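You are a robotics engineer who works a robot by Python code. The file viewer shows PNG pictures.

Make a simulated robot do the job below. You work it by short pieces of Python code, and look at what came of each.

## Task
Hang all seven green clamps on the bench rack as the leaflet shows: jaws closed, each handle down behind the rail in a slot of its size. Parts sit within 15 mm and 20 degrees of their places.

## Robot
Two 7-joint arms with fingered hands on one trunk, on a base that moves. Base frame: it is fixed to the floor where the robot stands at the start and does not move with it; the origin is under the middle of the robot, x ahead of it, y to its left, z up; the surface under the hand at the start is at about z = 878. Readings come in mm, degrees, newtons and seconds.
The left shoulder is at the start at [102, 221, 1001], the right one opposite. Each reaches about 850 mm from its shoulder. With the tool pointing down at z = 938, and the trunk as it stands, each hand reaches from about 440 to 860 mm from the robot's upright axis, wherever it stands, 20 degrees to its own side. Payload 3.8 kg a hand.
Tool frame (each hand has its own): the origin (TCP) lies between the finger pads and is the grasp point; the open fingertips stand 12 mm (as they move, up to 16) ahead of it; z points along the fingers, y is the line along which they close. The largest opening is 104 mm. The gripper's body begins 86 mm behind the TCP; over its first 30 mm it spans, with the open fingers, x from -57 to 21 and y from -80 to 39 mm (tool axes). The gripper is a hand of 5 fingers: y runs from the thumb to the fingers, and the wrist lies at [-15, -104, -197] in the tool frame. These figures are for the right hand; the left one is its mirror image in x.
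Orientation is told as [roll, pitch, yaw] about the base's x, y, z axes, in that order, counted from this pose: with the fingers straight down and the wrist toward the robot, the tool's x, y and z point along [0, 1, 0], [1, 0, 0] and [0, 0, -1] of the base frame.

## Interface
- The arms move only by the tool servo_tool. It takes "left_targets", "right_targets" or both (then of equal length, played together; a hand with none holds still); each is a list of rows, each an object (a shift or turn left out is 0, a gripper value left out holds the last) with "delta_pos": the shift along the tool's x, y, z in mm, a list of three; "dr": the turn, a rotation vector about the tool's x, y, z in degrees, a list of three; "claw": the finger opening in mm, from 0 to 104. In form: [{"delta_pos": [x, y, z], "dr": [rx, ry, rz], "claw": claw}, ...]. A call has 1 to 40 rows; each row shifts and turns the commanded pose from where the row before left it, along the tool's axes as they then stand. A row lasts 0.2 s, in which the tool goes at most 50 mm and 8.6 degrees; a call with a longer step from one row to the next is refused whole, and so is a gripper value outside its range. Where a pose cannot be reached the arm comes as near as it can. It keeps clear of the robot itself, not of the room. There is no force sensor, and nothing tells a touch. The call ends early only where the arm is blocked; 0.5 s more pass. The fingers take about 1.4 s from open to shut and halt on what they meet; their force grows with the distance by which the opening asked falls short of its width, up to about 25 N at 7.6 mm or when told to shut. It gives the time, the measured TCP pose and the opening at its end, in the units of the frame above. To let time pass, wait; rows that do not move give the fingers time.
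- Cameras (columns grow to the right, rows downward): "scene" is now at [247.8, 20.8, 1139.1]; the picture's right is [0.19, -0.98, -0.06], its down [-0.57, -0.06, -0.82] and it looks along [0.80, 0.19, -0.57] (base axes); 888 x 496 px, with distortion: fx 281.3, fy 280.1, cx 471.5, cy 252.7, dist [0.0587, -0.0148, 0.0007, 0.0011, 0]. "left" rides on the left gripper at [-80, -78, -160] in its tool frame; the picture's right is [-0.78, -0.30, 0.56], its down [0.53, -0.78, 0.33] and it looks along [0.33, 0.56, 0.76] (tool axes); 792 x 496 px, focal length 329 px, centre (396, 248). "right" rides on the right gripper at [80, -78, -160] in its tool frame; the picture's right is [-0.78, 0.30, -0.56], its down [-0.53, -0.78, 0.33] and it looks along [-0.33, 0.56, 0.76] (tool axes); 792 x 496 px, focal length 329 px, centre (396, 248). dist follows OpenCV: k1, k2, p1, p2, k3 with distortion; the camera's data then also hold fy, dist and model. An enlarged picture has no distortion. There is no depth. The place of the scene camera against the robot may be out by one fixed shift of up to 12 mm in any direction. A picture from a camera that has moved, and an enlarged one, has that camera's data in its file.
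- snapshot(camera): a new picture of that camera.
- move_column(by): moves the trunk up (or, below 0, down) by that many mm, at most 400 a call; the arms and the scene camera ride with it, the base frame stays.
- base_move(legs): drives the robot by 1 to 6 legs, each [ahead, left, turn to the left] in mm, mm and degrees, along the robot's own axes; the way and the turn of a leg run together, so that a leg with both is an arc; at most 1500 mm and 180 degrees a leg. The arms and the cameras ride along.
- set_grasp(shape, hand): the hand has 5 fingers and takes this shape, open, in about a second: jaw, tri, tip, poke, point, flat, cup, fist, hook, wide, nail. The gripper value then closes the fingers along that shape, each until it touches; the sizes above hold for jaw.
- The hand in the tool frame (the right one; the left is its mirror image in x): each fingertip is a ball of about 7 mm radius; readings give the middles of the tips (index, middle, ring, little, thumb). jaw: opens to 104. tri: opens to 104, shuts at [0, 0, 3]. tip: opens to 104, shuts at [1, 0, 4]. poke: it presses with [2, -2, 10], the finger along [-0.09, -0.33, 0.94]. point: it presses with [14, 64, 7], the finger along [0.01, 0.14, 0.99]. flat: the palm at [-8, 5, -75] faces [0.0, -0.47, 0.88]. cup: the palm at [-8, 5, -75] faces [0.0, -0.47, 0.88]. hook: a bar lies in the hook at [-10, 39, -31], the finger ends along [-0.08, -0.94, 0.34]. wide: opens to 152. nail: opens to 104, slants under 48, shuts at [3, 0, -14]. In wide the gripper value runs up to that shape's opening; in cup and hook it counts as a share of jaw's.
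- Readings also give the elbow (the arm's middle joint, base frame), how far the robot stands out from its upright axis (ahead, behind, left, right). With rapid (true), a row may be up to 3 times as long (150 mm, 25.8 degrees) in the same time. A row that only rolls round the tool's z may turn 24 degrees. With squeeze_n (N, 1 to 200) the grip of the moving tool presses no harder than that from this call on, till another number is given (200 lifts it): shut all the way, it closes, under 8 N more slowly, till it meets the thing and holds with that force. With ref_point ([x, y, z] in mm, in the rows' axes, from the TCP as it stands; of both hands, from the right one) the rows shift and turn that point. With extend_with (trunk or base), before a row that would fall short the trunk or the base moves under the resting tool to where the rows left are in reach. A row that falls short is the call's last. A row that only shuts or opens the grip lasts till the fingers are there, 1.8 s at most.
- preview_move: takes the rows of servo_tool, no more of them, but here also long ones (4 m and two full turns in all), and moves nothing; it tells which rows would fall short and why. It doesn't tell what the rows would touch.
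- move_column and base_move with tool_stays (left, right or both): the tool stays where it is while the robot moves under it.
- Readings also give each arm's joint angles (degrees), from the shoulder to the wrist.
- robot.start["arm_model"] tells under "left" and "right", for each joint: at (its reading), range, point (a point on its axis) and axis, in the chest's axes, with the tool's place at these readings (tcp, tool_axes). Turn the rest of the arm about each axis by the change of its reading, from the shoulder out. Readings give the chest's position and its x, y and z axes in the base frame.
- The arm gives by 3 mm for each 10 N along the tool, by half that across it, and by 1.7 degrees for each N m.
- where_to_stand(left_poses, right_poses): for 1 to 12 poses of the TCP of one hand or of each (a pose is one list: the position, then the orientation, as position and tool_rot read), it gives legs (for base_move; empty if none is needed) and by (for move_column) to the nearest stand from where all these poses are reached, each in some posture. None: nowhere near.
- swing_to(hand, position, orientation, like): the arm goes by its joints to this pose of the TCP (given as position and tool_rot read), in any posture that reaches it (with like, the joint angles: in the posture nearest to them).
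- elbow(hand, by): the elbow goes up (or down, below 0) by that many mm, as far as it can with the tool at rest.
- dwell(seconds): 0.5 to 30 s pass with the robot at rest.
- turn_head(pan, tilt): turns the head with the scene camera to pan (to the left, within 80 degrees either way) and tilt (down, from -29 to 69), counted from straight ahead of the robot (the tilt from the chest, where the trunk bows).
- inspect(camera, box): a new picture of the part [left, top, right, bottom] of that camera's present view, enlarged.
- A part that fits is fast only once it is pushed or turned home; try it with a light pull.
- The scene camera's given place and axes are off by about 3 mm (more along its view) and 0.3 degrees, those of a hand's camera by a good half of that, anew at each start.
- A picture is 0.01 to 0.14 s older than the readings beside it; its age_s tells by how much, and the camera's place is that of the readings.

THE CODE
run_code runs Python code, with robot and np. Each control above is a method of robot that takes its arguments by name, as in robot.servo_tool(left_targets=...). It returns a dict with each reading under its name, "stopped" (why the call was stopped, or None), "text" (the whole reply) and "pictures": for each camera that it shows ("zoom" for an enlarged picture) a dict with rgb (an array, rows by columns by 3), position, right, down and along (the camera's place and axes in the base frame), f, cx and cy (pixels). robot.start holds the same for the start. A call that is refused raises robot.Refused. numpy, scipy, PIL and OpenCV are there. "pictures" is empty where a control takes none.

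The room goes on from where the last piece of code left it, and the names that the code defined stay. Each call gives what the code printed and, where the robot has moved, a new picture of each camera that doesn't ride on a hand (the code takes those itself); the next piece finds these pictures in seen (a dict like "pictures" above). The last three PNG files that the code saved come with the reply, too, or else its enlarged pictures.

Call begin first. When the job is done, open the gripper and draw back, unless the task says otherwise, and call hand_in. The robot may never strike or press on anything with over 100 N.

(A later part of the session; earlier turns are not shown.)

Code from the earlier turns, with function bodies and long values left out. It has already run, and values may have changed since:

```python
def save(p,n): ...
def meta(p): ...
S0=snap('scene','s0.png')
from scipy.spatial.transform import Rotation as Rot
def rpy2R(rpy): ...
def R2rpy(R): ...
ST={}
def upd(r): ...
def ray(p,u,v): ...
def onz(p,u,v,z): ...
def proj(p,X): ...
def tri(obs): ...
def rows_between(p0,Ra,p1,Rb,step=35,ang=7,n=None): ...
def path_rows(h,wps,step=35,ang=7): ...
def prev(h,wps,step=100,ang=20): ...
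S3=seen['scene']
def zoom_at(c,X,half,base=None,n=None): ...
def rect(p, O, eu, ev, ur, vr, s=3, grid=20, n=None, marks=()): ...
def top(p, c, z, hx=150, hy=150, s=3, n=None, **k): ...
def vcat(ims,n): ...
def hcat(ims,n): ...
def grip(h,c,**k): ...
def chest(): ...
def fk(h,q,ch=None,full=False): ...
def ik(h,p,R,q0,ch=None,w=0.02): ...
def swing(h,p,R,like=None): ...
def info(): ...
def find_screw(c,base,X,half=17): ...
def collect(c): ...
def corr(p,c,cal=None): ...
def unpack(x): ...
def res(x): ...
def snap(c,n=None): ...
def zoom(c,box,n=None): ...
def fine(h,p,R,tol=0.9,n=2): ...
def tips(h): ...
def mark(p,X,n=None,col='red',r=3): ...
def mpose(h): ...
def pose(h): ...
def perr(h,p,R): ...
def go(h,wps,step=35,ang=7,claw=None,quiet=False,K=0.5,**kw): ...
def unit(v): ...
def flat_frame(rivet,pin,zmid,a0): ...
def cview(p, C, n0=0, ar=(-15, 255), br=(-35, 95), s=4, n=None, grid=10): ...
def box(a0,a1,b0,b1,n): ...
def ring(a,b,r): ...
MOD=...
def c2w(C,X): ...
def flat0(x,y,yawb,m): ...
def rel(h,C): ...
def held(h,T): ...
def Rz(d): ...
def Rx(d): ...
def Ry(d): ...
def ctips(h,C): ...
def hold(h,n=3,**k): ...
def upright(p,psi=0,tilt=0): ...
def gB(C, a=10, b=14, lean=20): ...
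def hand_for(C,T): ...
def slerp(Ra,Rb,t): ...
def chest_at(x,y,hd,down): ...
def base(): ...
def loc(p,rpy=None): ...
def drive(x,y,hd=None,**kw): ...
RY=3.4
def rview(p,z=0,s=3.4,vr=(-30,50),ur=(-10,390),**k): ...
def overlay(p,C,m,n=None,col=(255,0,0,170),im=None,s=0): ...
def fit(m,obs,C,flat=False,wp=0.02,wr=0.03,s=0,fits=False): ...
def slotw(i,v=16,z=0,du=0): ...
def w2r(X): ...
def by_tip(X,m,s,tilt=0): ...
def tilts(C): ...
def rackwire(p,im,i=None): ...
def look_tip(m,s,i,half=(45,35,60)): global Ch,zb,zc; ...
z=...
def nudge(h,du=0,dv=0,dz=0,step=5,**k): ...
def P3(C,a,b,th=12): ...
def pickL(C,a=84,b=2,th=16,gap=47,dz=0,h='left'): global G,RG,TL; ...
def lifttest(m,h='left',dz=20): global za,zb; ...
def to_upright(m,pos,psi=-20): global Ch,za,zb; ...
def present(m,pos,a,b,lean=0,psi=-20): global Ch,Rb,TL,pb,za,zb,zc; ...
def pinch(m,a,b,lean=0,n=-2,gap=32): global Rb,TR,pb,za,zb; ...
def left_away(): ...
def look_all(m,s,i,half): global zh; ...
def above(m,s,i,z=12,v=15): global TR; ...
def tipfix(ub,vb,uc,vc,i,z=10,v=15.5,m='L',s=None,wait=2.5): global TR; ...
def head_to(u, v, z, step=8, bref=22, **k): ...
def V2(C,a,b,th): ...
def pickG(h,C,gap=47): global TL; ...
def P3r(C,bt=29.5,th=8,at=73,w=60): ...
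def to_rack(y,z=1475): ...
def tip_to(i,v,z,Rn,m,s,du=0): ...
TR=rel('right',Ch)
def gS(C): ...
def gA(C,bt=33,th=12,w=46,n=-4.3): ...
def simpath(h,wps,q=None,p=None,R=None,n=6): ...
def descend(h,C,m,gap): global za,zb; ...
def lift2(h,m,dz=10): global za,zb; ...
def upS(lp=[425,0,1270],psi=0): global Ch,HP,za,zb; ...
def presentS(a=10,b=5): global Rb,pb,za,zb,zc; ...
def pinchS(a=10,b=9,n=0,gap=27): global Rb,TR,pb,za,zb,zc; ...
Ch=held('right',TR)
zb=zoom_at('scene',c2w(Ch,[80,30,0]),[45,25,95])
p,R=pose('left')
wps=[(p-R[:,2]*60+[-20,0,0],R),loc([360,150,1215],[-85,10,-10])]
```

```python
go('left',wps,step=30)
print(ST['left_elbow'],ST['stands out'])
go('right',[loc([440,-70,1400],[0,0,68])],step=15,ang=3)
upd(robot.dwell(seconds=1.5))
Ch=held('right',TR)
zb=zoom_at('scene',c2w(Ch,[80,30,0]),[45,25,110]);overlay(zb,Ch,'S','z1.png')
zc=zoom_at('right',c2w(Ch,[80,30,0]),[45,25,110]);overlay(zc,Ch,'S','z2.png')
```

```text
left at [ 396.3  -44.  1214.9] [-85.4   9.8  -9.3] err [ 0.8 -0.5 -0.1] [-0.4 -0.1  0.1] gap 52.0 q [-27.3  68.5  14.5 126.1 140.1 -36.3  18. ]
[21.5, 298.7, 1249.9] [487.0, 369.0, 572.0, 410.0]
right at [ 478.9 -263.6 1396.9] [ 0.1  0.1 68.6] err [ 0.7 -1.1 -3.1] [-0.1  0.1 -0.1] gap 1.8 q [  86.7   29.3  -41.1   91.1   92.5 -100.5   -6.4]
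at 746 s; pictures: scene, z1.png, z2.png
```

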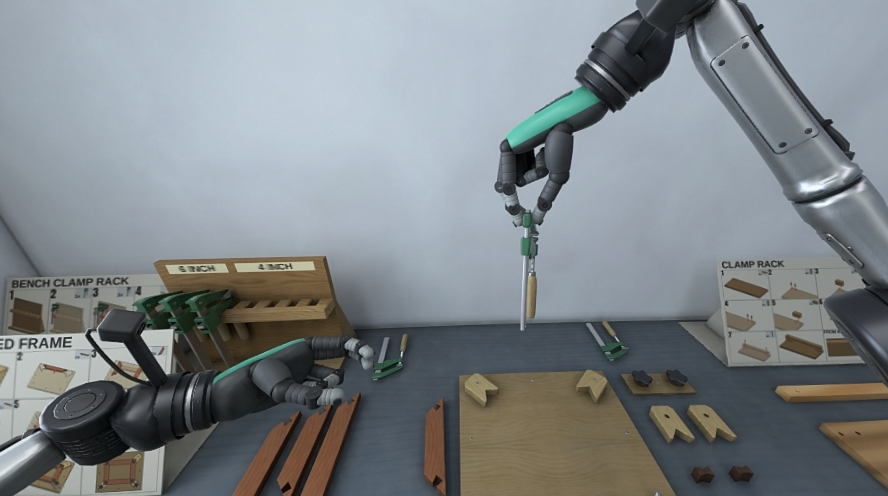

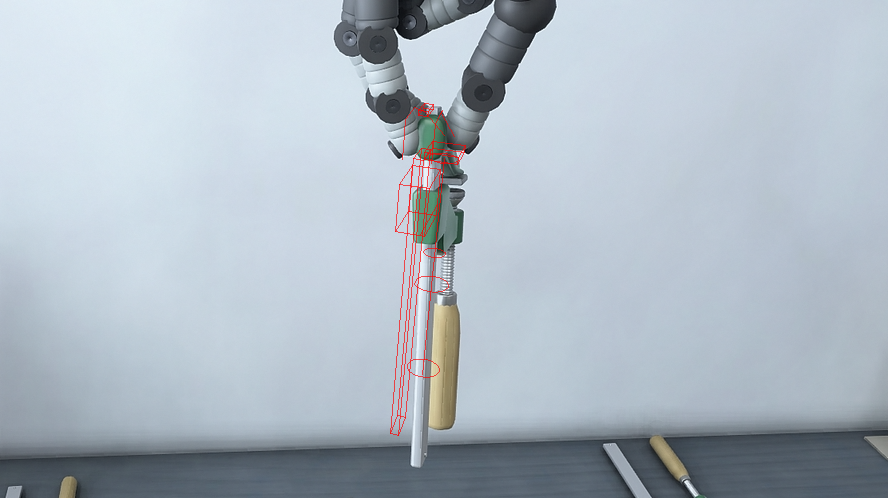

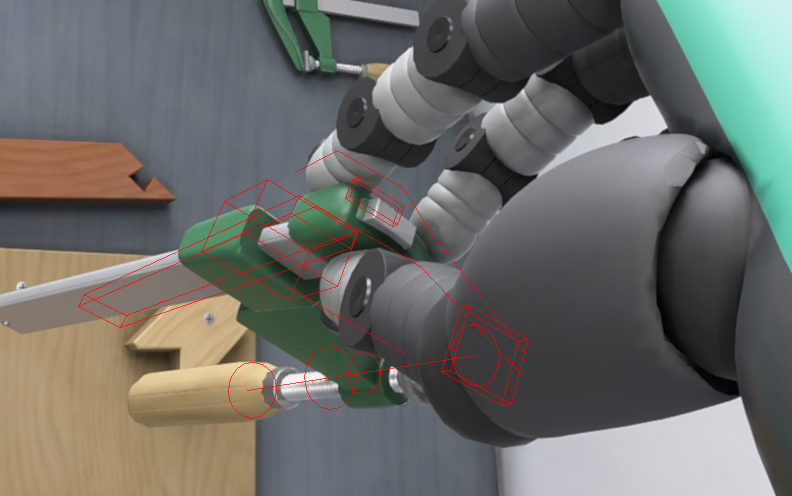

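```python
Ch=fit('S',[(zb,'top',434,109),(zb,'bem',416,466),(zb,'bolm',426,243),(zb,'tip',442,426),(zb,'fer',446,305),(zc,'tip',133,397),(zc,'fer',274,387),(zc,'top',392,220)],Ch,wp=0.01,wr=0.01)
TR=rel('right',Ch)
print(np.degrees(Rot.from_matrix(upright([0,0,0],ST['right_tool_rot'][2]-90)[1].T@Ch[1]).as_rotvec()),ctips('right',Ch)[[0,1,4]])
overlay(zb,Ch,'S','z1.png');overlay(zc,Ch,'S','z2.png')
```

```text
fit resid [0.4 3.8 2.  1.6 3.6 1.3 0.3 1.3] change [ 4.1 -3.8 -2.2 -0.2 13.4  1.   0. ]
[ -1.   -4.9 -12.6] [[ 11.   -7.5 -11. ]
 [  4.7  16.1 -12.1]
 [  8.    3.9   9. ]]
at 746 s; pictures: z1.png, z2.png
```

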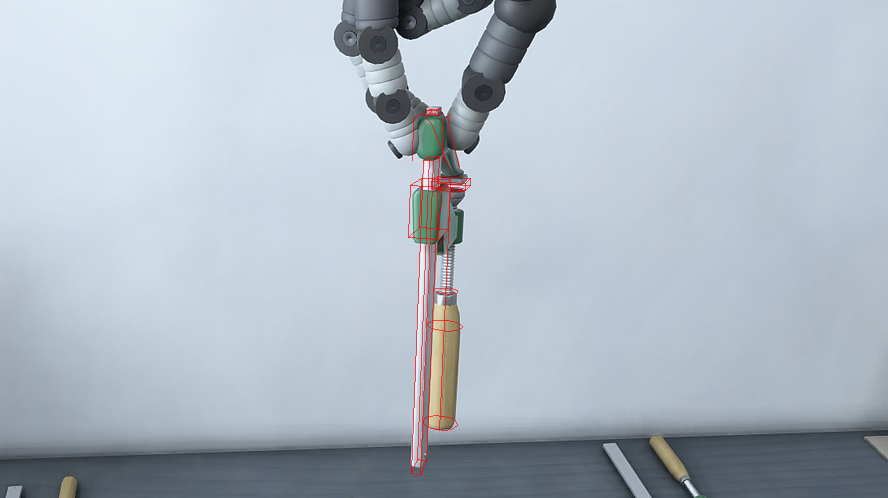

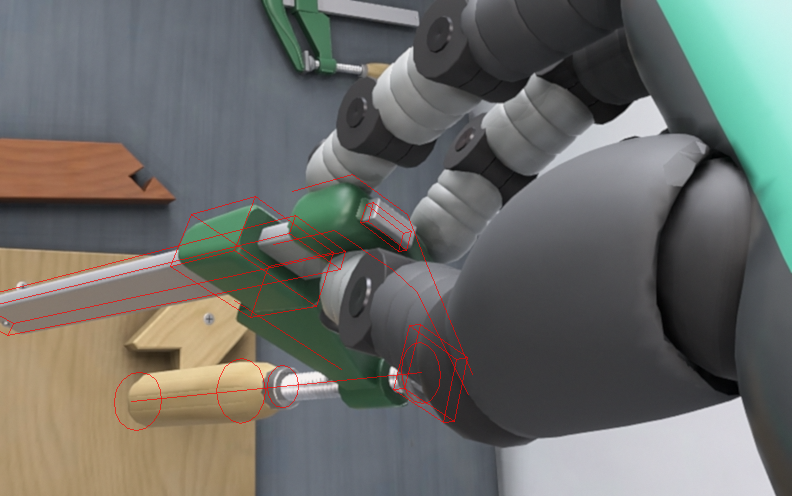

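```python
def to_rack2(y,z=1410):
    go('right',[loc([440,-70,z],[0,0,68])],step=15,ang=3,quiet=True)
    for k in range(2):
        if ST['stands out'][2]>430: upd(robot.elbow(hand='left',by=-90));print(ST['left_elbow'],ST['stands out'])
    if base()[0][1]<y-250: drive(20,y-150,None)
    drive(56,y,27)
    upd(robot.turn_head(pan=-22,tilt=28))
    print(ST['right_finger_gap'],ST['trunk travel left (down, up)'])
print(slotw(3))
to_rack2(slotw(3)[1]-45)
info()
```

```text
[ 741.7  365.9 1074.5]
[14.1, 245.5, 1163.7] [507.0, 369.0, 523.0, 422.0]
[38.7, 137.2, 1078.3] [507.0, 369.0, 419.0, 422.0]
base [24.4, 161.2, -0.1] [507.0, 363.0, 421.0, 421.0]
base [52.9, 324.7, 26.8] [507.0, 346.0, 420.0, 422.0]
0.0 [-419.0, 37.0]
robot x, y, heading [52.9, 324.6, 26.8]
trunk travel left (down, up) [-419.0, 37.0]
chest position [29.9, 307.3, 1349.6]
chest axes [[0.8945, 0.447, -0.0046], [-0.447, 0.8945, 0.0], [0.0042, 0.002, 1.0]]
stands out [507.0, 346.0, 420.0, 422.0]
left_position [311.3, 618.5, 1216.4]
left_tool_rot [-84.8, 9.8, 16.9]
left_joint angles [-7.2, 21.3, 19.8, 126.2, 95.4, -76.2, 42.7]
left_elbow [-93.4, 624.9, 1079.3]
right_position [478.8, 458.5, 1409.0]
right_tool_rot [0.1, 0.0, 95.0]
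right_joint angles [88.5, 28.4, -40.9, 89.6, 92.9, -101.6, -6.1]
right_elbow [457.3, 140.5, 1361.2]
at 758 s; pictures: scene
```

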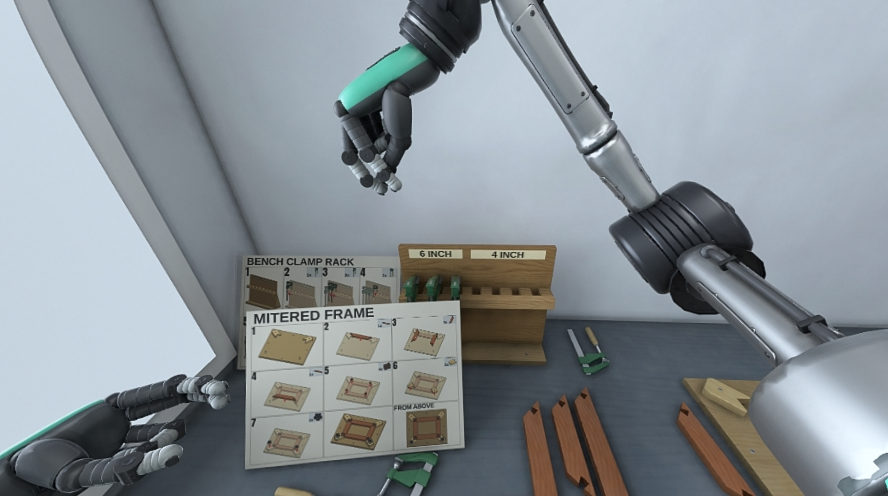

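```python
upd(robot.turn_head(pan=-22,tilt=55))
p=snap('scene');Image.fromarray(p['rgb']).save('z1.png')
z=zoom('scene',[230,100,690,400]);Image.fromarray(z['rgb']).save('z2.png')
```

```text
Traceback (most recent call last):
  File "code120", line 2, in <module>
    p=snap('scene');Image.fromarray(p['rgb']).save('z1.png')
                    ^^^^^
NameError: name 'Image' is not defined
at 759 s; pictures: scene
```

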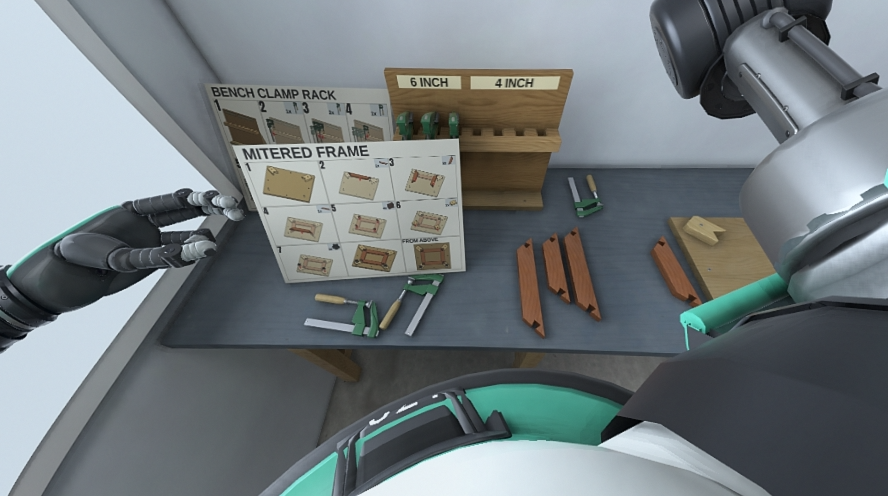

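```python
from PIL import Image
p=snap('scene')
z=zoom('scene',[290,250,470,350]);Image.fromarray(z['rgb']).save('z1.png')
print('leaflet br',onz(p,465.5,271,863),'bl',onz(p,287,282,863))
print(proj(p,np.array([442,380,863])),proj(p,np.array([590,388,1125])))
```

```text
leaflet br [488.  371.8 863. ] bl [425.7 786.3 863. ]
[[460.2 287.4]] [[459.5 152.8]]
at 759 s; pictures: z1.png
```

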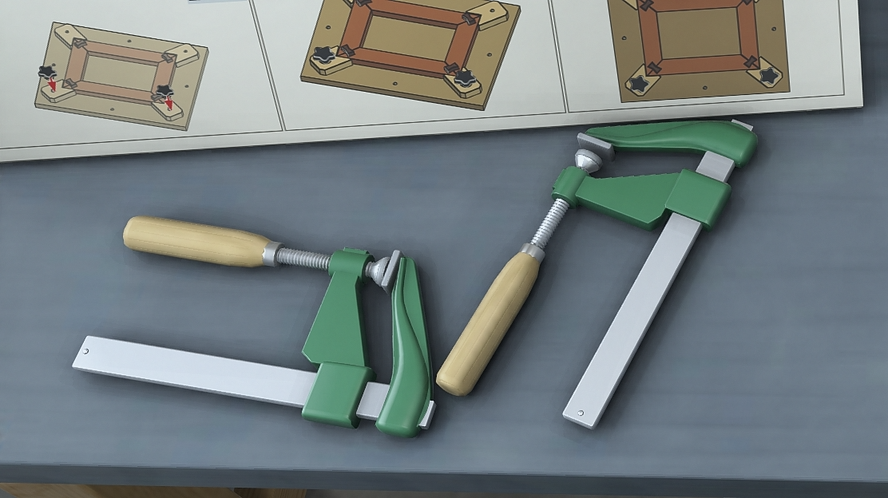

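```python
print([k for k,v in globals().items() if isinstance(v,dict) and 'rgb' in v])
p0=robot.start['pictures']['scene'];Image.fromarray(p0['rgb']).save('z1.png')
z=zoom('scene',[200,70,500,300]);Image.fromarray(z['rgb']).save('z2.png')
pr,Rr=mpose('right');print((np.array(ST['right_fingertips'])-pr)@Rr)
```

```text
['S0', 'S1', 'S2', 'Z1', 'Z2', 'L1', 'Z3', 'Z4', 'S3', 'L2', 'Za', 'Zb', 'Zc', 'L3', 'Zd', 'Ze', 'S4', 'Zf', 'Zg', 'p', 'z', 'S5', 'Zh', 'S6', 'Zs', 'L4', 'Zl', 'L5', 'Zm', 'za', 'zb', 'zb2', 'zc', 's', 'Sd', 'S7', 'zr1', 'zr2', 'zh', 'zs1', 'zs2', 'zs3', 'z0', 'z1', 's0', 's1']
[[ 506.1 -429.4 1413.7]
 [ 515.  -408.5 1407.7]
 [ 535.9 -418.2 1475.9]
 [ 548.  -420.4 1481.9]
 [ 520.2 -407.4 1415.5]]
at 759 s; pictures: z1.png, z2.png
```

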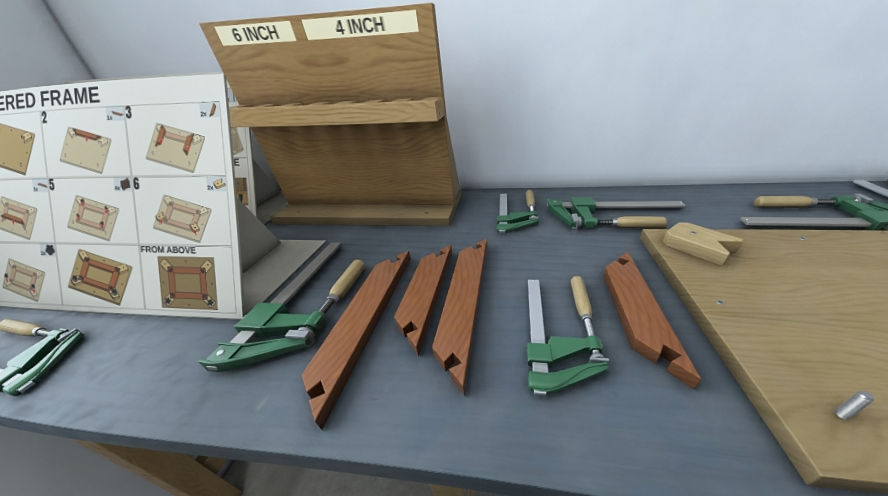

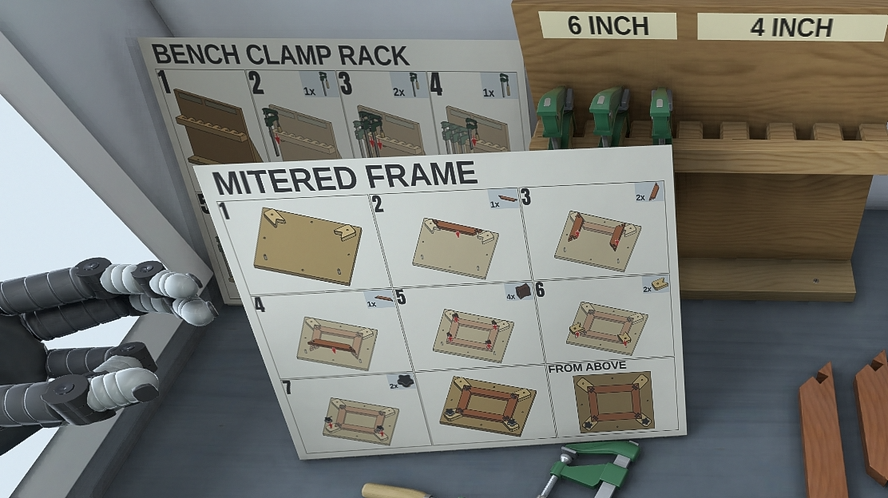

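```python
pc=corr(dict(p0),'scene') if 'S0' not in globals() else S0
print(onz(S0,243,319,861),onz(S0,0,305,861))
print(onz(z,687,436,861),onz(z,300,460,861))
for k in ['S0','S1','S2','S3','S4','S5','S6','S7','Sd','s','s0','s1']:
    q=globals()[k];print(k,q['position'],q['along'])
print(mpose('right'),ST['right_fingertips'])
```

```text
[541.3 -17.7 861. ] [641.1 167.5 861. ]
[487.4 371.4 861. ] [423.3 789.6 861. ]
S0 [ 229.2  -61.7 1138. ] [ 0.7 -0.5 -0.5]
S1 [ 247.7   -0.2 1131.5] [ 0.8  0.  -0.6]
S2 [  90.1   43.3 1515.3] [ 0.8  0.4 -0.5]
S3 [  79.6  391.1 1515.3] [ 0.8  0.4 -0.5]
S4 [  71.7  306.2 1490.8] [ 0.7 -0.3 -0.7]
S5 [  90.1  317.9 1534.2] [ 0.9 -0.2 -0.3]
S6 [ 181.9 -569.2 1264.6] [ 0.7  0.  -0.7]
S7 [ 124.   135.1 1535.9] [ 0.9  0.3 -0.4]
Sd [ 129.1 -532.8 1475.4] [ 0.3  0.3 -0.9]
s [ 181.9 -569.2 1264.6] [ 0.7  0.  -0.7]
s0 [ 139.8 -198.2 1503.3] [ 0.9  0.  -0.4]
s1 [ 139.8 -198.2 1503.3] [ 0.9  0.  -0.4]
(array([ 478.7,  458.5, 1409. ]), array([[-1. , -0.1, -0. ],
       [-0.1,  1. , -0. ],
       [ 0. ,  0. , -1. ]])) [[5.4, -12.2, -2.9], [-5.2, 7.9, 3.1], [-25.5, -3.5, -65.0], [-37.4, -6.7, -71.0], [-10.5, 8.6, -4.7]]
at 759 s; pictures: none, as the robot has not moved
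```

```python
import copy
pc=corr(copy.deepcopy(p0),'scene');print(pc['position'],p0['position'])
print(onz(pc,243,319,861),onz(pc,0,305,861))
Image.fromarray(S3['rgb']).save('z1.png')
top(S3,[480,590],861,hx=200,hy=300,s=1.5,n='z2.png');top(p,[480,590],861,hx=200,hy=300,s=1.5,n='z3.png')
```

```text
[ 245.5   21.1 1131.4] [ 247.8   20.8 1139.1]
[442.6 384.3 861. ] [419.  793.5 861. ]
at 759 s; pictures: z1.png, z2.png, z3.png
```

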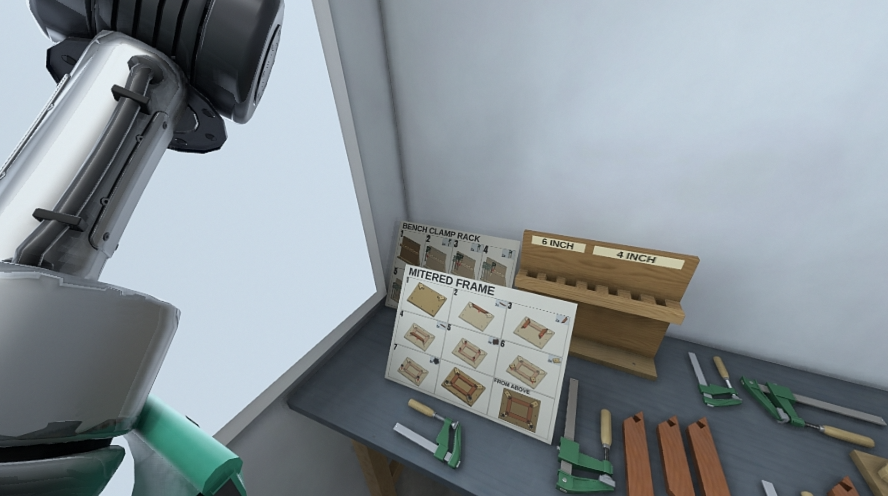

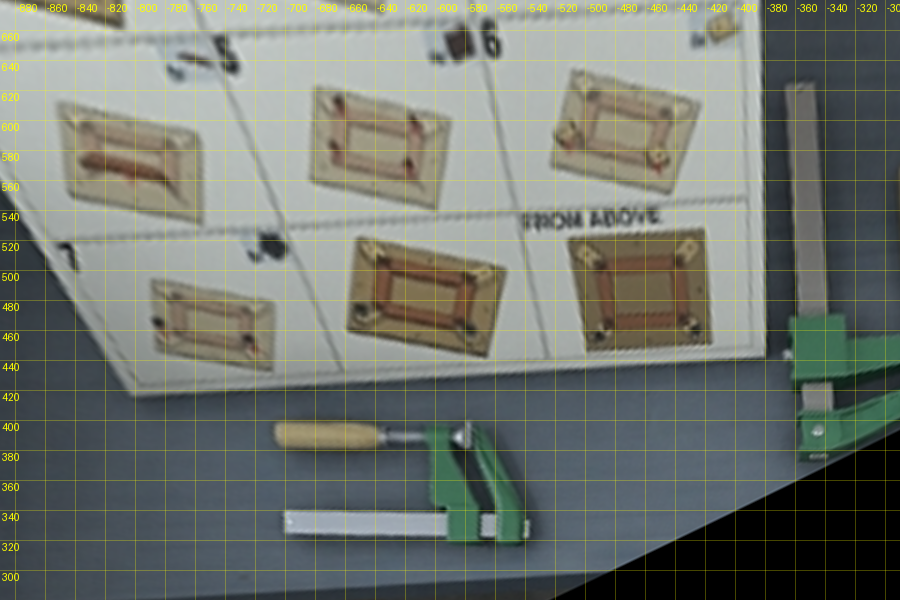

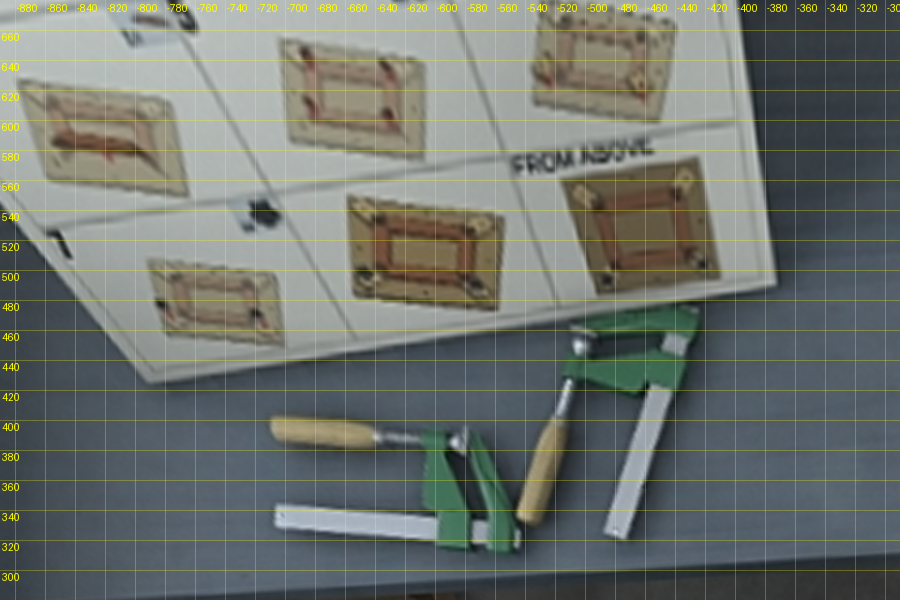

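```python
z=zoom('scene',[290,250,470,350])
C1=fit('S',[(z,'pin',86.5,351.5),(z,'beo',72,366),(z,'bei',86,336),(z,'bto',429,426),(z,'bti',436,402),(z,'tip',125,232),(z,'fer',272,254)],flat0(321,553,-5.6,'S'),flat=True)
C3=fit('S',[(z,'pin',581,412.5),(z,'beo',592,427),(z,'bei',562,413),(z,'bto',753,127),(z,'bti',733,120),(z,'tip',452,387),(z,'fer',534,253)],flat0(472,440,72.6,'S'),flat=True)
overlay(z,C3,'S','z1.png',im=overlay(z,C1,'S'))
for C in (C1,C3):print(C[0],np.degrees(np.arctan2(C[1][1,1],C[1][0,1])))
def gBar(C,a=85,sg=1):
    y=np.array([0,sg,0.]);zz=np.array([0,0,1.]);return c2w(C,[a,0,-4.3]),C[1]@np.stack([np.cross(y,zz),y,zz],1)
G,RG=gBar(C3,90);print(G,R2rpy(RG))
simpath('right',[(np.array([380,440,1150.]),RG),(G+[0,0,90],RG),(G,RG),(G+[-5,-130,0],RG)])
```

```text
fit resid [0.5 0.8 0.4 1.9 1.7 2.5 1.6] change [ -2.4 -12.8   0.7   0.    0.    0.    0. ]
fit resid [1.2 1.3 1.7 0.9 1.2 0.8 2.4] change [ -2.  -11.8  -0.6   0.    0.    0.    0. ]
[318.6 540.2 868.3] -4.926040422119289
[470.  428.2 868.3] 71.98990250971602
[384.4 456.  872.6] [ 0.  0. 72.]
[ 52.7  47.  -54.1 136.3  57.2 -80.3  31.2] 0.0 elbow [ 415.3   32.5 1231.3]
[ 35.6  44.9 -68.4 121.2  32.5 -57.7  27.5] 0.0 elbow [ 372.5   23.  1171.3]
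[ 29.8  40.8 -72.3 108.3  24.9 -46.1  26.4] 0.0 elbow [ 352.4   31.9 1145.8]
[ 21.4  65.3 -71.5 121.6  23.4 -33.   28.4] 0.0 elbow [ 332.8  -71.9 1215.6]
at 759 s; pictures: z1.png
```

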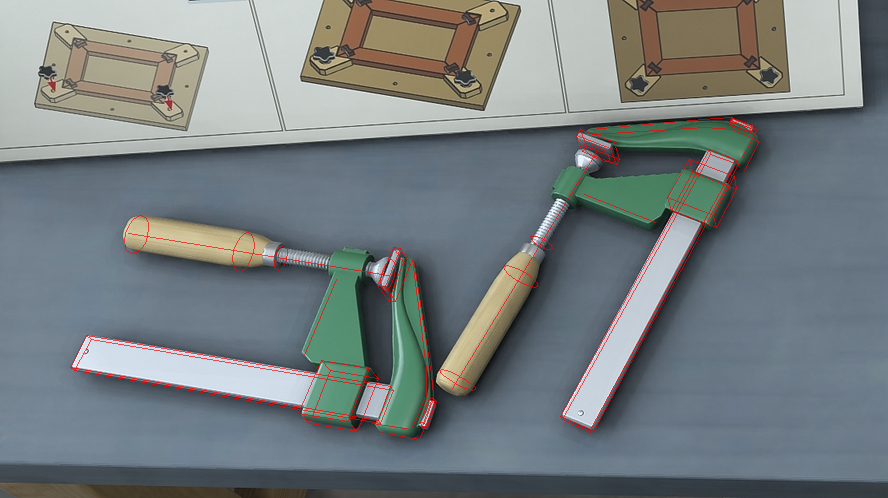

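```python
go('right',[(np.array([390,440,1200.]),slerp(pose('right')[1],RG,.8)),(G+[0,0,70],RG)],claw=36)
fine('right',G+[0,0,70],RG)
print(ST['right_fingertips'],ctips('right',C3)[[0,1,4]])
zb=zoom_at('scene',c2w(C3,[80,30,0]),[90,90,10]);overlay(zb,C3,'S','z1.png')
zc=zoom_at('right',c2w(C3,[80,30,0]),[80,50,10]);overlay(zc,C3,'S','z2.png')
```

```text
right at [384.7 454.8 943.5] [ 0.2  0.  72.2] err [ 0.3 -1.2  0.9] [0.1 0.2 0.2] gap 35.0 q [ 32.5  44.4 -67.7 119.3  30.9 -55.5  25.8]
right fine [383.7 456.3 942.3] [-0.3 -0.2 71.7] err [-0.7  0.3 -0.3] [ 0.1 -0.3 -0.3] q [ 32.2  44.1 -67.7 119.4  29.5 -55.8  26.7]
[[8.6, 25.0, 3.4], [-7.7, 24.5, 4.2], [-24.8, -7.3, -54.8], [-35.8, -7.5, -62.2], [-0.1, -26.4, 2.7]] [[ 98.9  25.  -70.8]
 [ 82.6  24.5 -70. ]
 [ 90.4 -26.4 -71.4]]
at 764 s; pictures: scene, z1.png, z2.png
```

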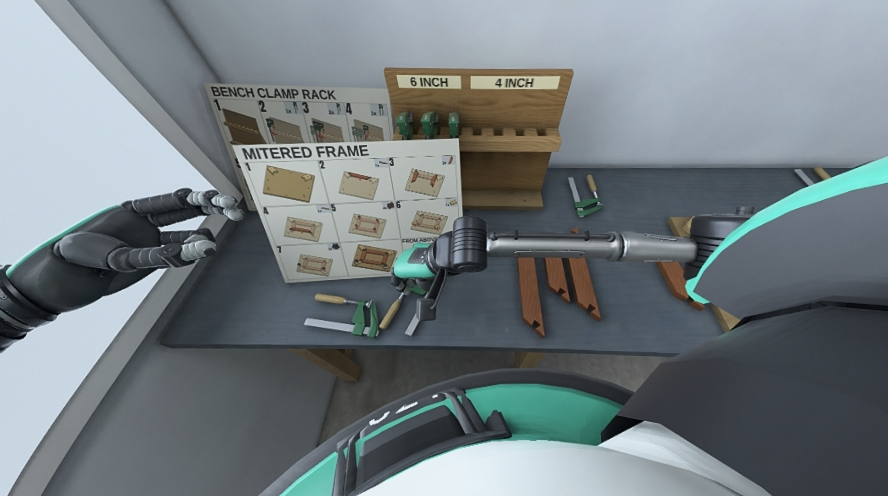

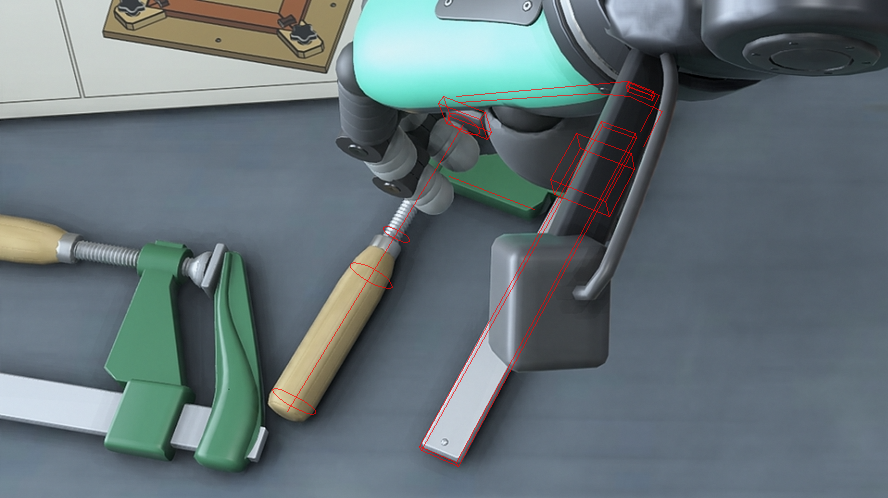

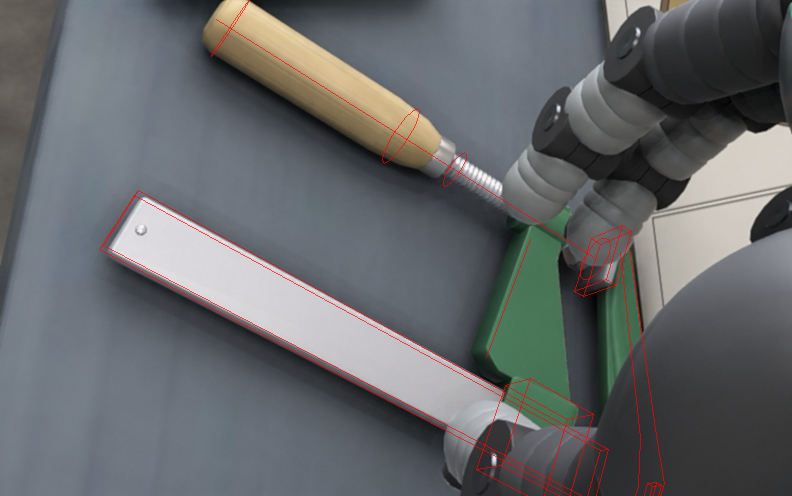

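```python
go('right',[(G+[0,0,20],RG)],step=15,claw=30,quiet=True);go('right',[(G,RG)],step=6)
if np.linalg.norm(perr('right',G,RG)[0])>1.8: go('right',[(G,RG)],step=6)
print(ctips('right',C3)[[0,1,4]])
grip('right',0,squeeze_n=8);hold('right',4);print(ctips('right',C3)[[0,1,4]])
T3=rel('right',C3)
go('right',[(G+[-4,-30,0.5],RG)],step=6)
zc=zoom_at('right',c2w(held('right',T3),[80,30,0]),[80,50,10]);overlay(zc,held('right',T3),'S','z2.png')
```

```text
right at [384.5 458.7 873.1] [ 0.  -0.1 72. ] err [0.1 2.7 0.5] [ 0.1 -0.   0. ] gap 30.0 q [ 29.2  40.6 -71.5 108.5  25.  -46.5  25.9]
right at [385.4 456.4 874. ] [ 0.  0. 72.] err [1.  0.4 1.4] [0. 0. 0.] gap 30.0 q [ 29.   40.8 -71.5 108.6  24.8 -46.4  25.9]
[[ 98.5  21.4  -0.7]
 [ 82.2  22.8  -1. ]
 [ 90.  -22.9  -2. ]]
right gap 12.1 [[9.5, 12.2, 3.6], [-9.9, 12.5, 3.6], [-24.7, -7.0, -60.7], [-36.4, -7.7, -67.2], [0.3, -12.3, 3.6]]
[[ 99.1  12.5  -1.4]
 [ 79.7  12.8  -1.4]
 [ 89.9 -12.   -1.4]]
right at [379.1 425.5 871.9] [ 0.  -0.1 72. ] err [-1.3 -0.5 -1.2] [ 0.1 -0.   0. ] gap 12.2 q [ 26.3  46.6 -71.  113.1  23.9 -44.3  26.6]
at 772 s; pictures: scene, z2.png
```

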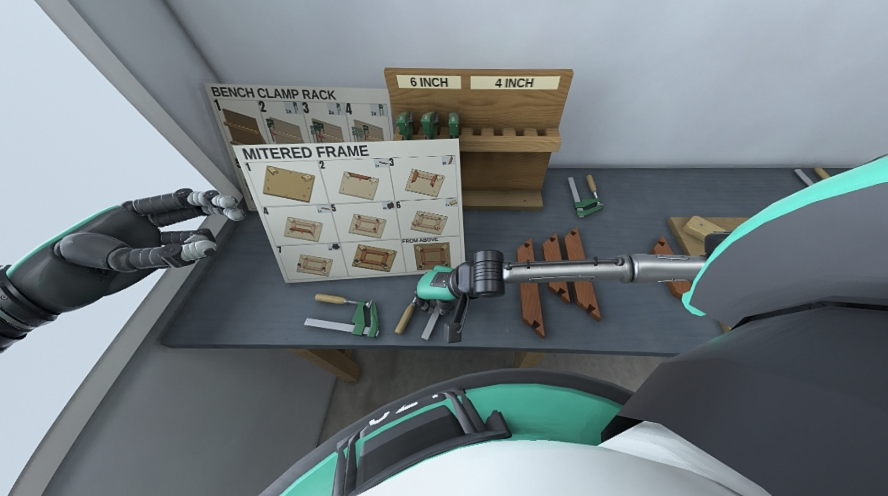

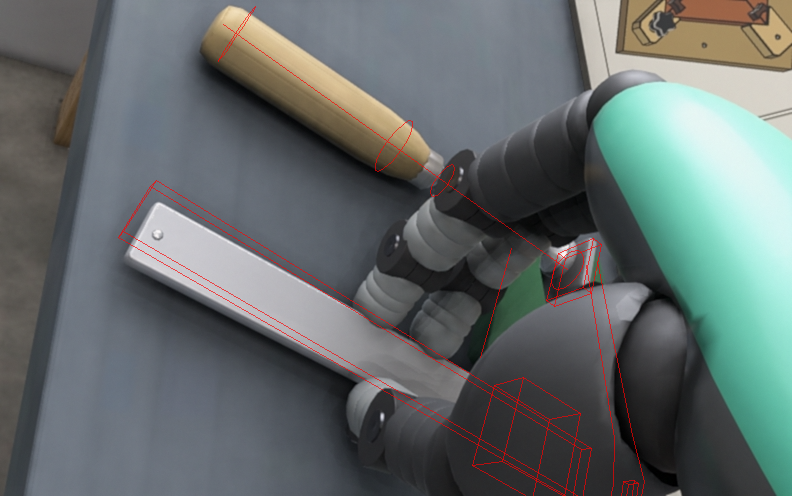

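```python
G2=G+[8,-135,0]
go('right',[(G+[-4,-95,0.5],RG),(G2,RG)],step=10)
print(ST['right_finger_gap'])
C3=held('right',T3)
grip('right',30,squeeze_n=200);hold('right',2)
go('right',[(G2+[0,0,40],RG),(G2+[0,-120,330],RG)],step=25)
z=zoom_at('scene',c2w(C3,[80,30,0]),[90,90,10]);overlay(z,C3,'S','z1.png')
```

```text
right at [391.3 321.  872.4] [ 0.  -0.1 72.1] err [-1.1 -0.  -0.2] [ 0.1 -0.   0.1] gap 12.4 q [ 21.   66.3 -69.8 120.5  27.1 -31.4  24.9]
12.4
right gap 29.5 [[8.6, 22.4, 4.0], [-9.9, 21.8, 4.1], [-25.2, -5.8, -57.0], [-36.0, -8.1, -61.5], [-1.9, -22.0, 2.9]]
['right hand out of reach, approached as far as the arm can: row 8 (row 8: joint 4 at its end (1 is at the shoulder); short by 22.0 mm and 0.0 degrees)']
right at [ 394.5  275.8 1026.1] [ 0.2  0.4 72. ] err [   2.1   74.8 -176.5] [-0.3  0.3  0. ] gap 30.6 q [ 30.3  93.  -61.2 144.   54.5 -34.5  17.8]
at 779 s; pictures: scene, z1.png
```

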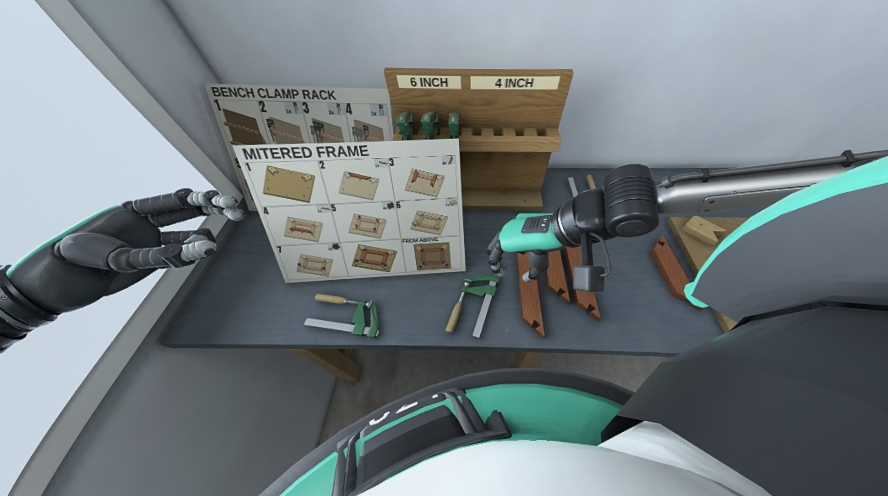

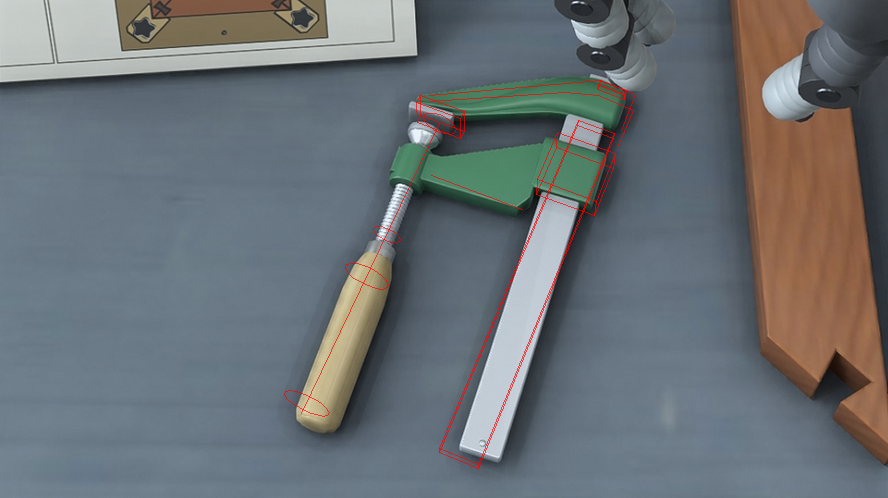

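```python
go('right',[(np.array([470,260,1130.]),rpy2R([0,0,75])),(np.array([540,200,1360.]),rpy2R([0,0,85]))])
upd(robot.set_grasp(shape='tip',hand='right'));print(ST['right_fingertips'])
grip('right',26);grip('right',10)
zc=zoom('right',[200,130,600,400]);save(zc,'z2.png')
z=zoom_at('scene',c2w(C3,[80,30,0]),[90,90,10]);overlay(z,C3,'S','z1.png')
```

```text
right at [ 542.3  200.3 1356.6] [-0.1  0.1 85.1] err [ 2.3  0.3 -3.4] [-0.1 -0.1  0.1] gap 30.6 q [ 66.7  76.1 -27.6 102.7 113.  -97.2 -25.6]
[[0.8, 55.8, 3.2], [-8.8, -3.0, -43.2], [-24.8, -6.9, -55.6], [-36.0, -8.1, -61.5], [-0.6, -58.2, 1.9]]
right gap 24.8 [[0.6, 16.8, 3.0], [-8.7, -3.7, -46.9], [-24.8, -6.9, -55.6], [-36.0, -8.1, -61.5], [-0.4, -17.9, 1.8]]
right gap 11.9 [[2.7, 5.3, 2.5], [-8.8, -4.5, -49.3], [-24.9, -6.9, -57.9], [-36.2, -7.7, -63.1], [1.2, -6.8, 0.9]]
at 786 s; pictures: scene, z2.png, z1.png
```

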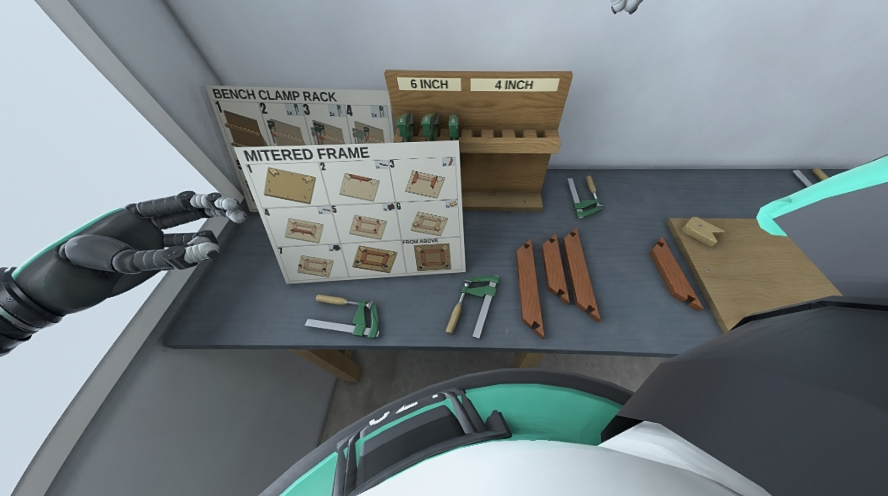

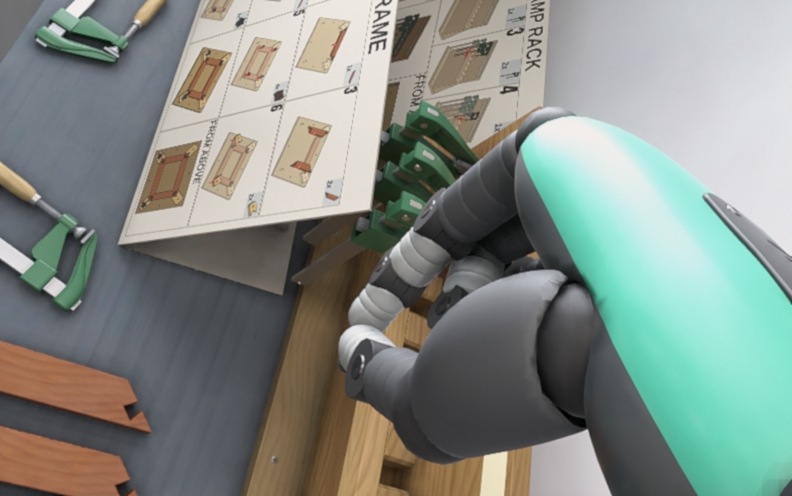

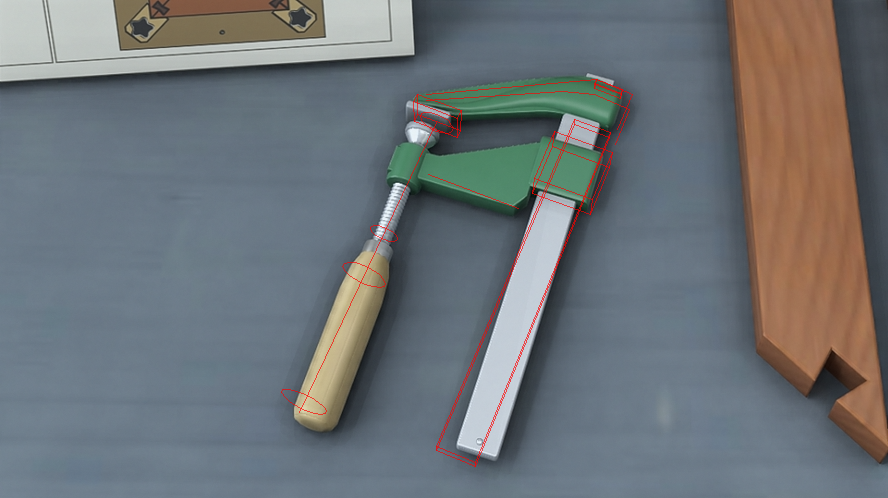

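```python
grip('right',28)
C3=fit('S',[(z,'pin',479.5,441),(z,'beo',497,457),(z,'bei',457,446),(z,'bto',613,80),(z,'bti',588,74),(z,'tip',315,422),(z,'fer',377,250)],flat0(*C3[0][:2],76,'S'),flat=True)
overlay(z,C3,'S','z1.png');print(C3[0],np.degrees(np.arctan2(C3[1][1,1],C3[1][0,1])))
C=C3;G,RG=gA(C);print(G,R2rpy(RG))
TLn=(RG.T@(C[0]-G),RG.T@C[1])
HP=np.array([500,290,1335.]);up=hand_for(upright(HP,RY),TLn);print(up[0],R2rpy(up[1]))
wp=[(np.array([360,450,1150.]),slerp(pose('left')[1],RG,.5)),(G+[0,0,90],RG)]
simpath('left',wp+[(G,RG),(G+[0,0,60],RG),((G+up[0])/2+[-20,0,0],slerp(RG,up[1],.5)),up])
```

```text
right gap 26.6 [[0.4, 21.3, 4.2], [-8.9, -4.1, -46.9], [-25.5, -7.2, -54.3], [-36.9, -7.6, -61.6], [0.0, -21.9, 3.6]]
fit resid [1.1 1.5 0.9 0.5 1.4 0.5 2.4] change [3.3 4.4 0.2 0.  0.  0.  0. ]
[479.8 297.1 868.3] 76.2412354452498
[449.4 343.4 872.6] [ 0.   0.  -1.8]
[ 537.5  296.5 1294.5] [-90.  -78.    3.4]
[  9.6  23.1 -23.9 137.5  45.  -79.5  47.8] 0.0 elbow [ -15.3  648.9 1087.3]
[ 26.5   2.  -64.9  97.3   1.5 -77.5  40.6] 0.0 elbow [ 101.   572.7 1095.8]
[ 23.3   1.9 -67.8  84.4  -2.7 -63.3  43.9] 0.0 elbow [  86.9  564.8 1087.6]
[ 25.2   2.4 -65.9  93.6   0.2 -72.9  41.6] 0.0 elbow [  94.6  571.6 1092.4]
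[ 43.   26.3 -74.  103.7  54.9 -12.2  17.1] 0.0 elbow [  92.9  703.3 1156.6]
[ 42.  -16.6 -29.   55.7 133.1 -68.9 -78.7] 0.1 elbow [ 192.3  528.7 1164.2]
at 787 s; pictures: scene, z1.png
```

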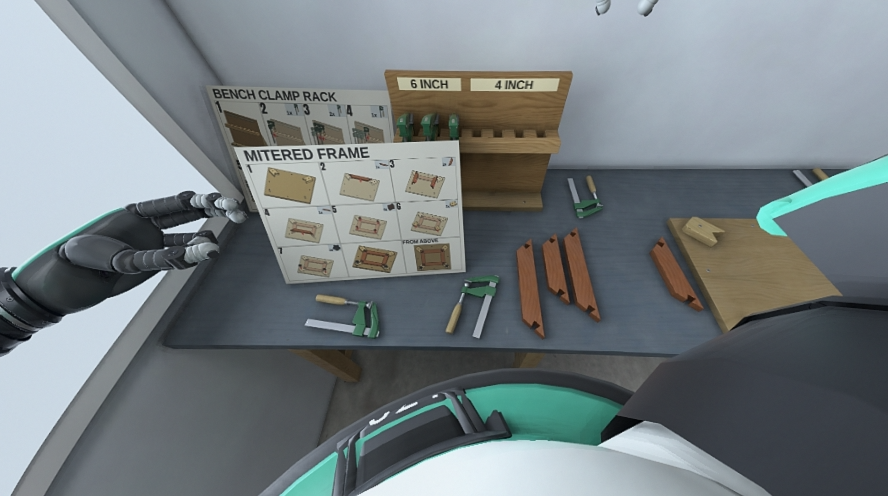

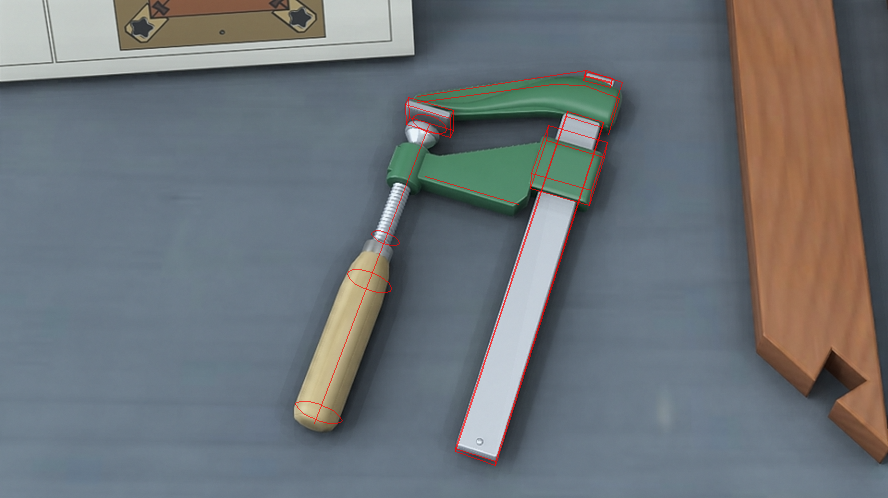

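```python
go('left',wp,claw=60)
descend('left',C,'S',60)
```

```text
left at [445.8 343.  965.4] [-0.1  0.  -1.9] err [-3.6 -0.4  2.8] [-0.1  0.  -0.1] gap 58.1 q [ 28.4   3.1 -66.3  98.8   3.1 -78.6  42.3]
left fine [449.  343.4 891.4] [ 0.   0.  -1.3] err [-0.4 -0.  -1.2] [0.  0.  0.5] q [ 25.    2.7 -68.3  88.   -1.1 -67.1  44.6]
at bottom [ 0.5  0.9 -1. ] [[ 2.6 37.1  0. ]
 [ 5.7 54.9  0.7]
 [78.2 30.6 -0.6]]
at 797 s; pictures: scene, z1.png, z2.png
```

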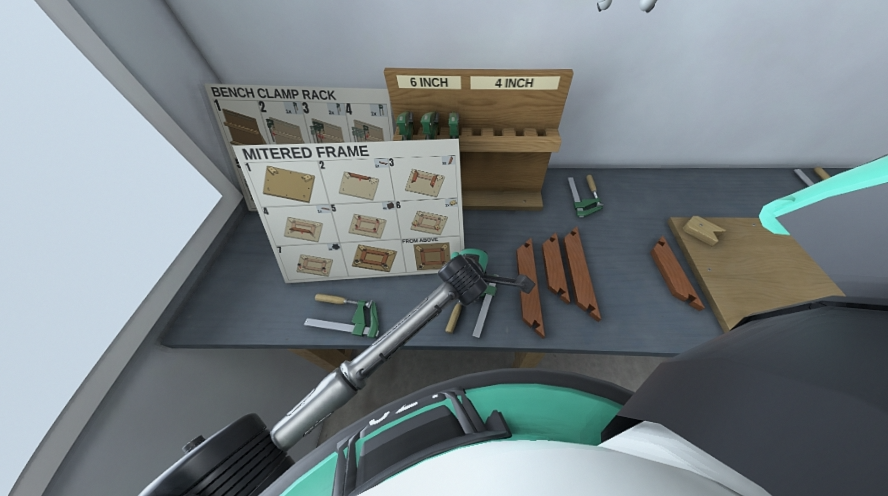

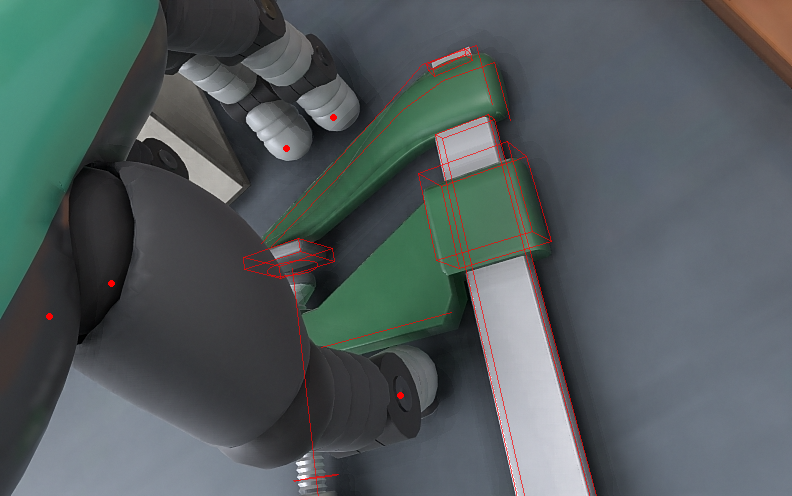

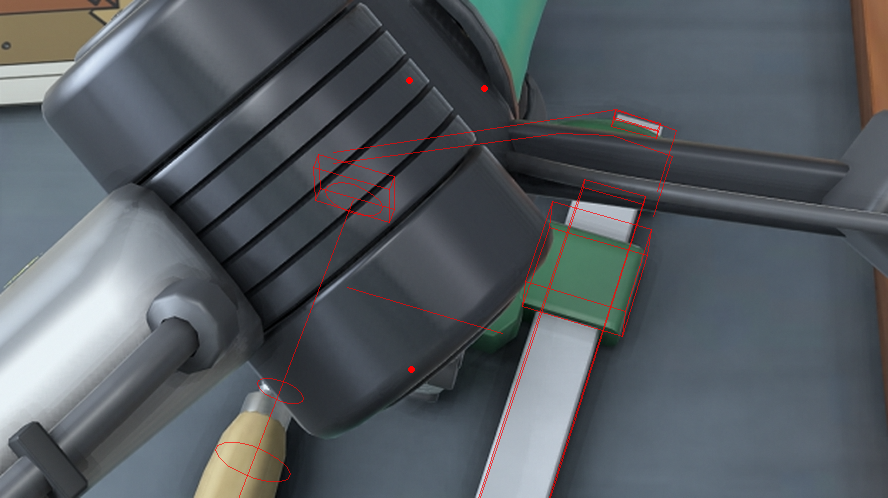

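```python
grip('left',0);hold('left',5);TL=rel('left',C);print(ST['left_finger_gap'],ctips('left',C)[[0,1,4]])
lift2('left','S')
```

```text
left gap 49.1 [[-9.0, 31.9, 3.6], [9.1, 26.0, 4.0], [25.0, -6.9, -55.6], [37.9, -8.8, -61.0], [-0.5, -37.3, 3.6]]
35.8 [[12.1 34.4  0.2]
 [19.6 51.2  0.8]
 [69.  32.3 -0.4]]
left at [450.3 344.3 881.8] [ 0.1  0.  -1.7] err [ 0.9  0.9 -0.8] [ 0.1 -0.   0.1] gap 35.4 q [ 25.4   2.8 -69.2  86.5  -0.8 -65.4  45.1]
[[-9.7, 26.8, 4.0], [8.2, 22.5, 4.8], [25.2, -3.6, -66.4], [37.1, -5.6, -70.2], [0.1, -29.2, 3.4]]
at 801 s; pictures: scene, z1.png, z2.png
```

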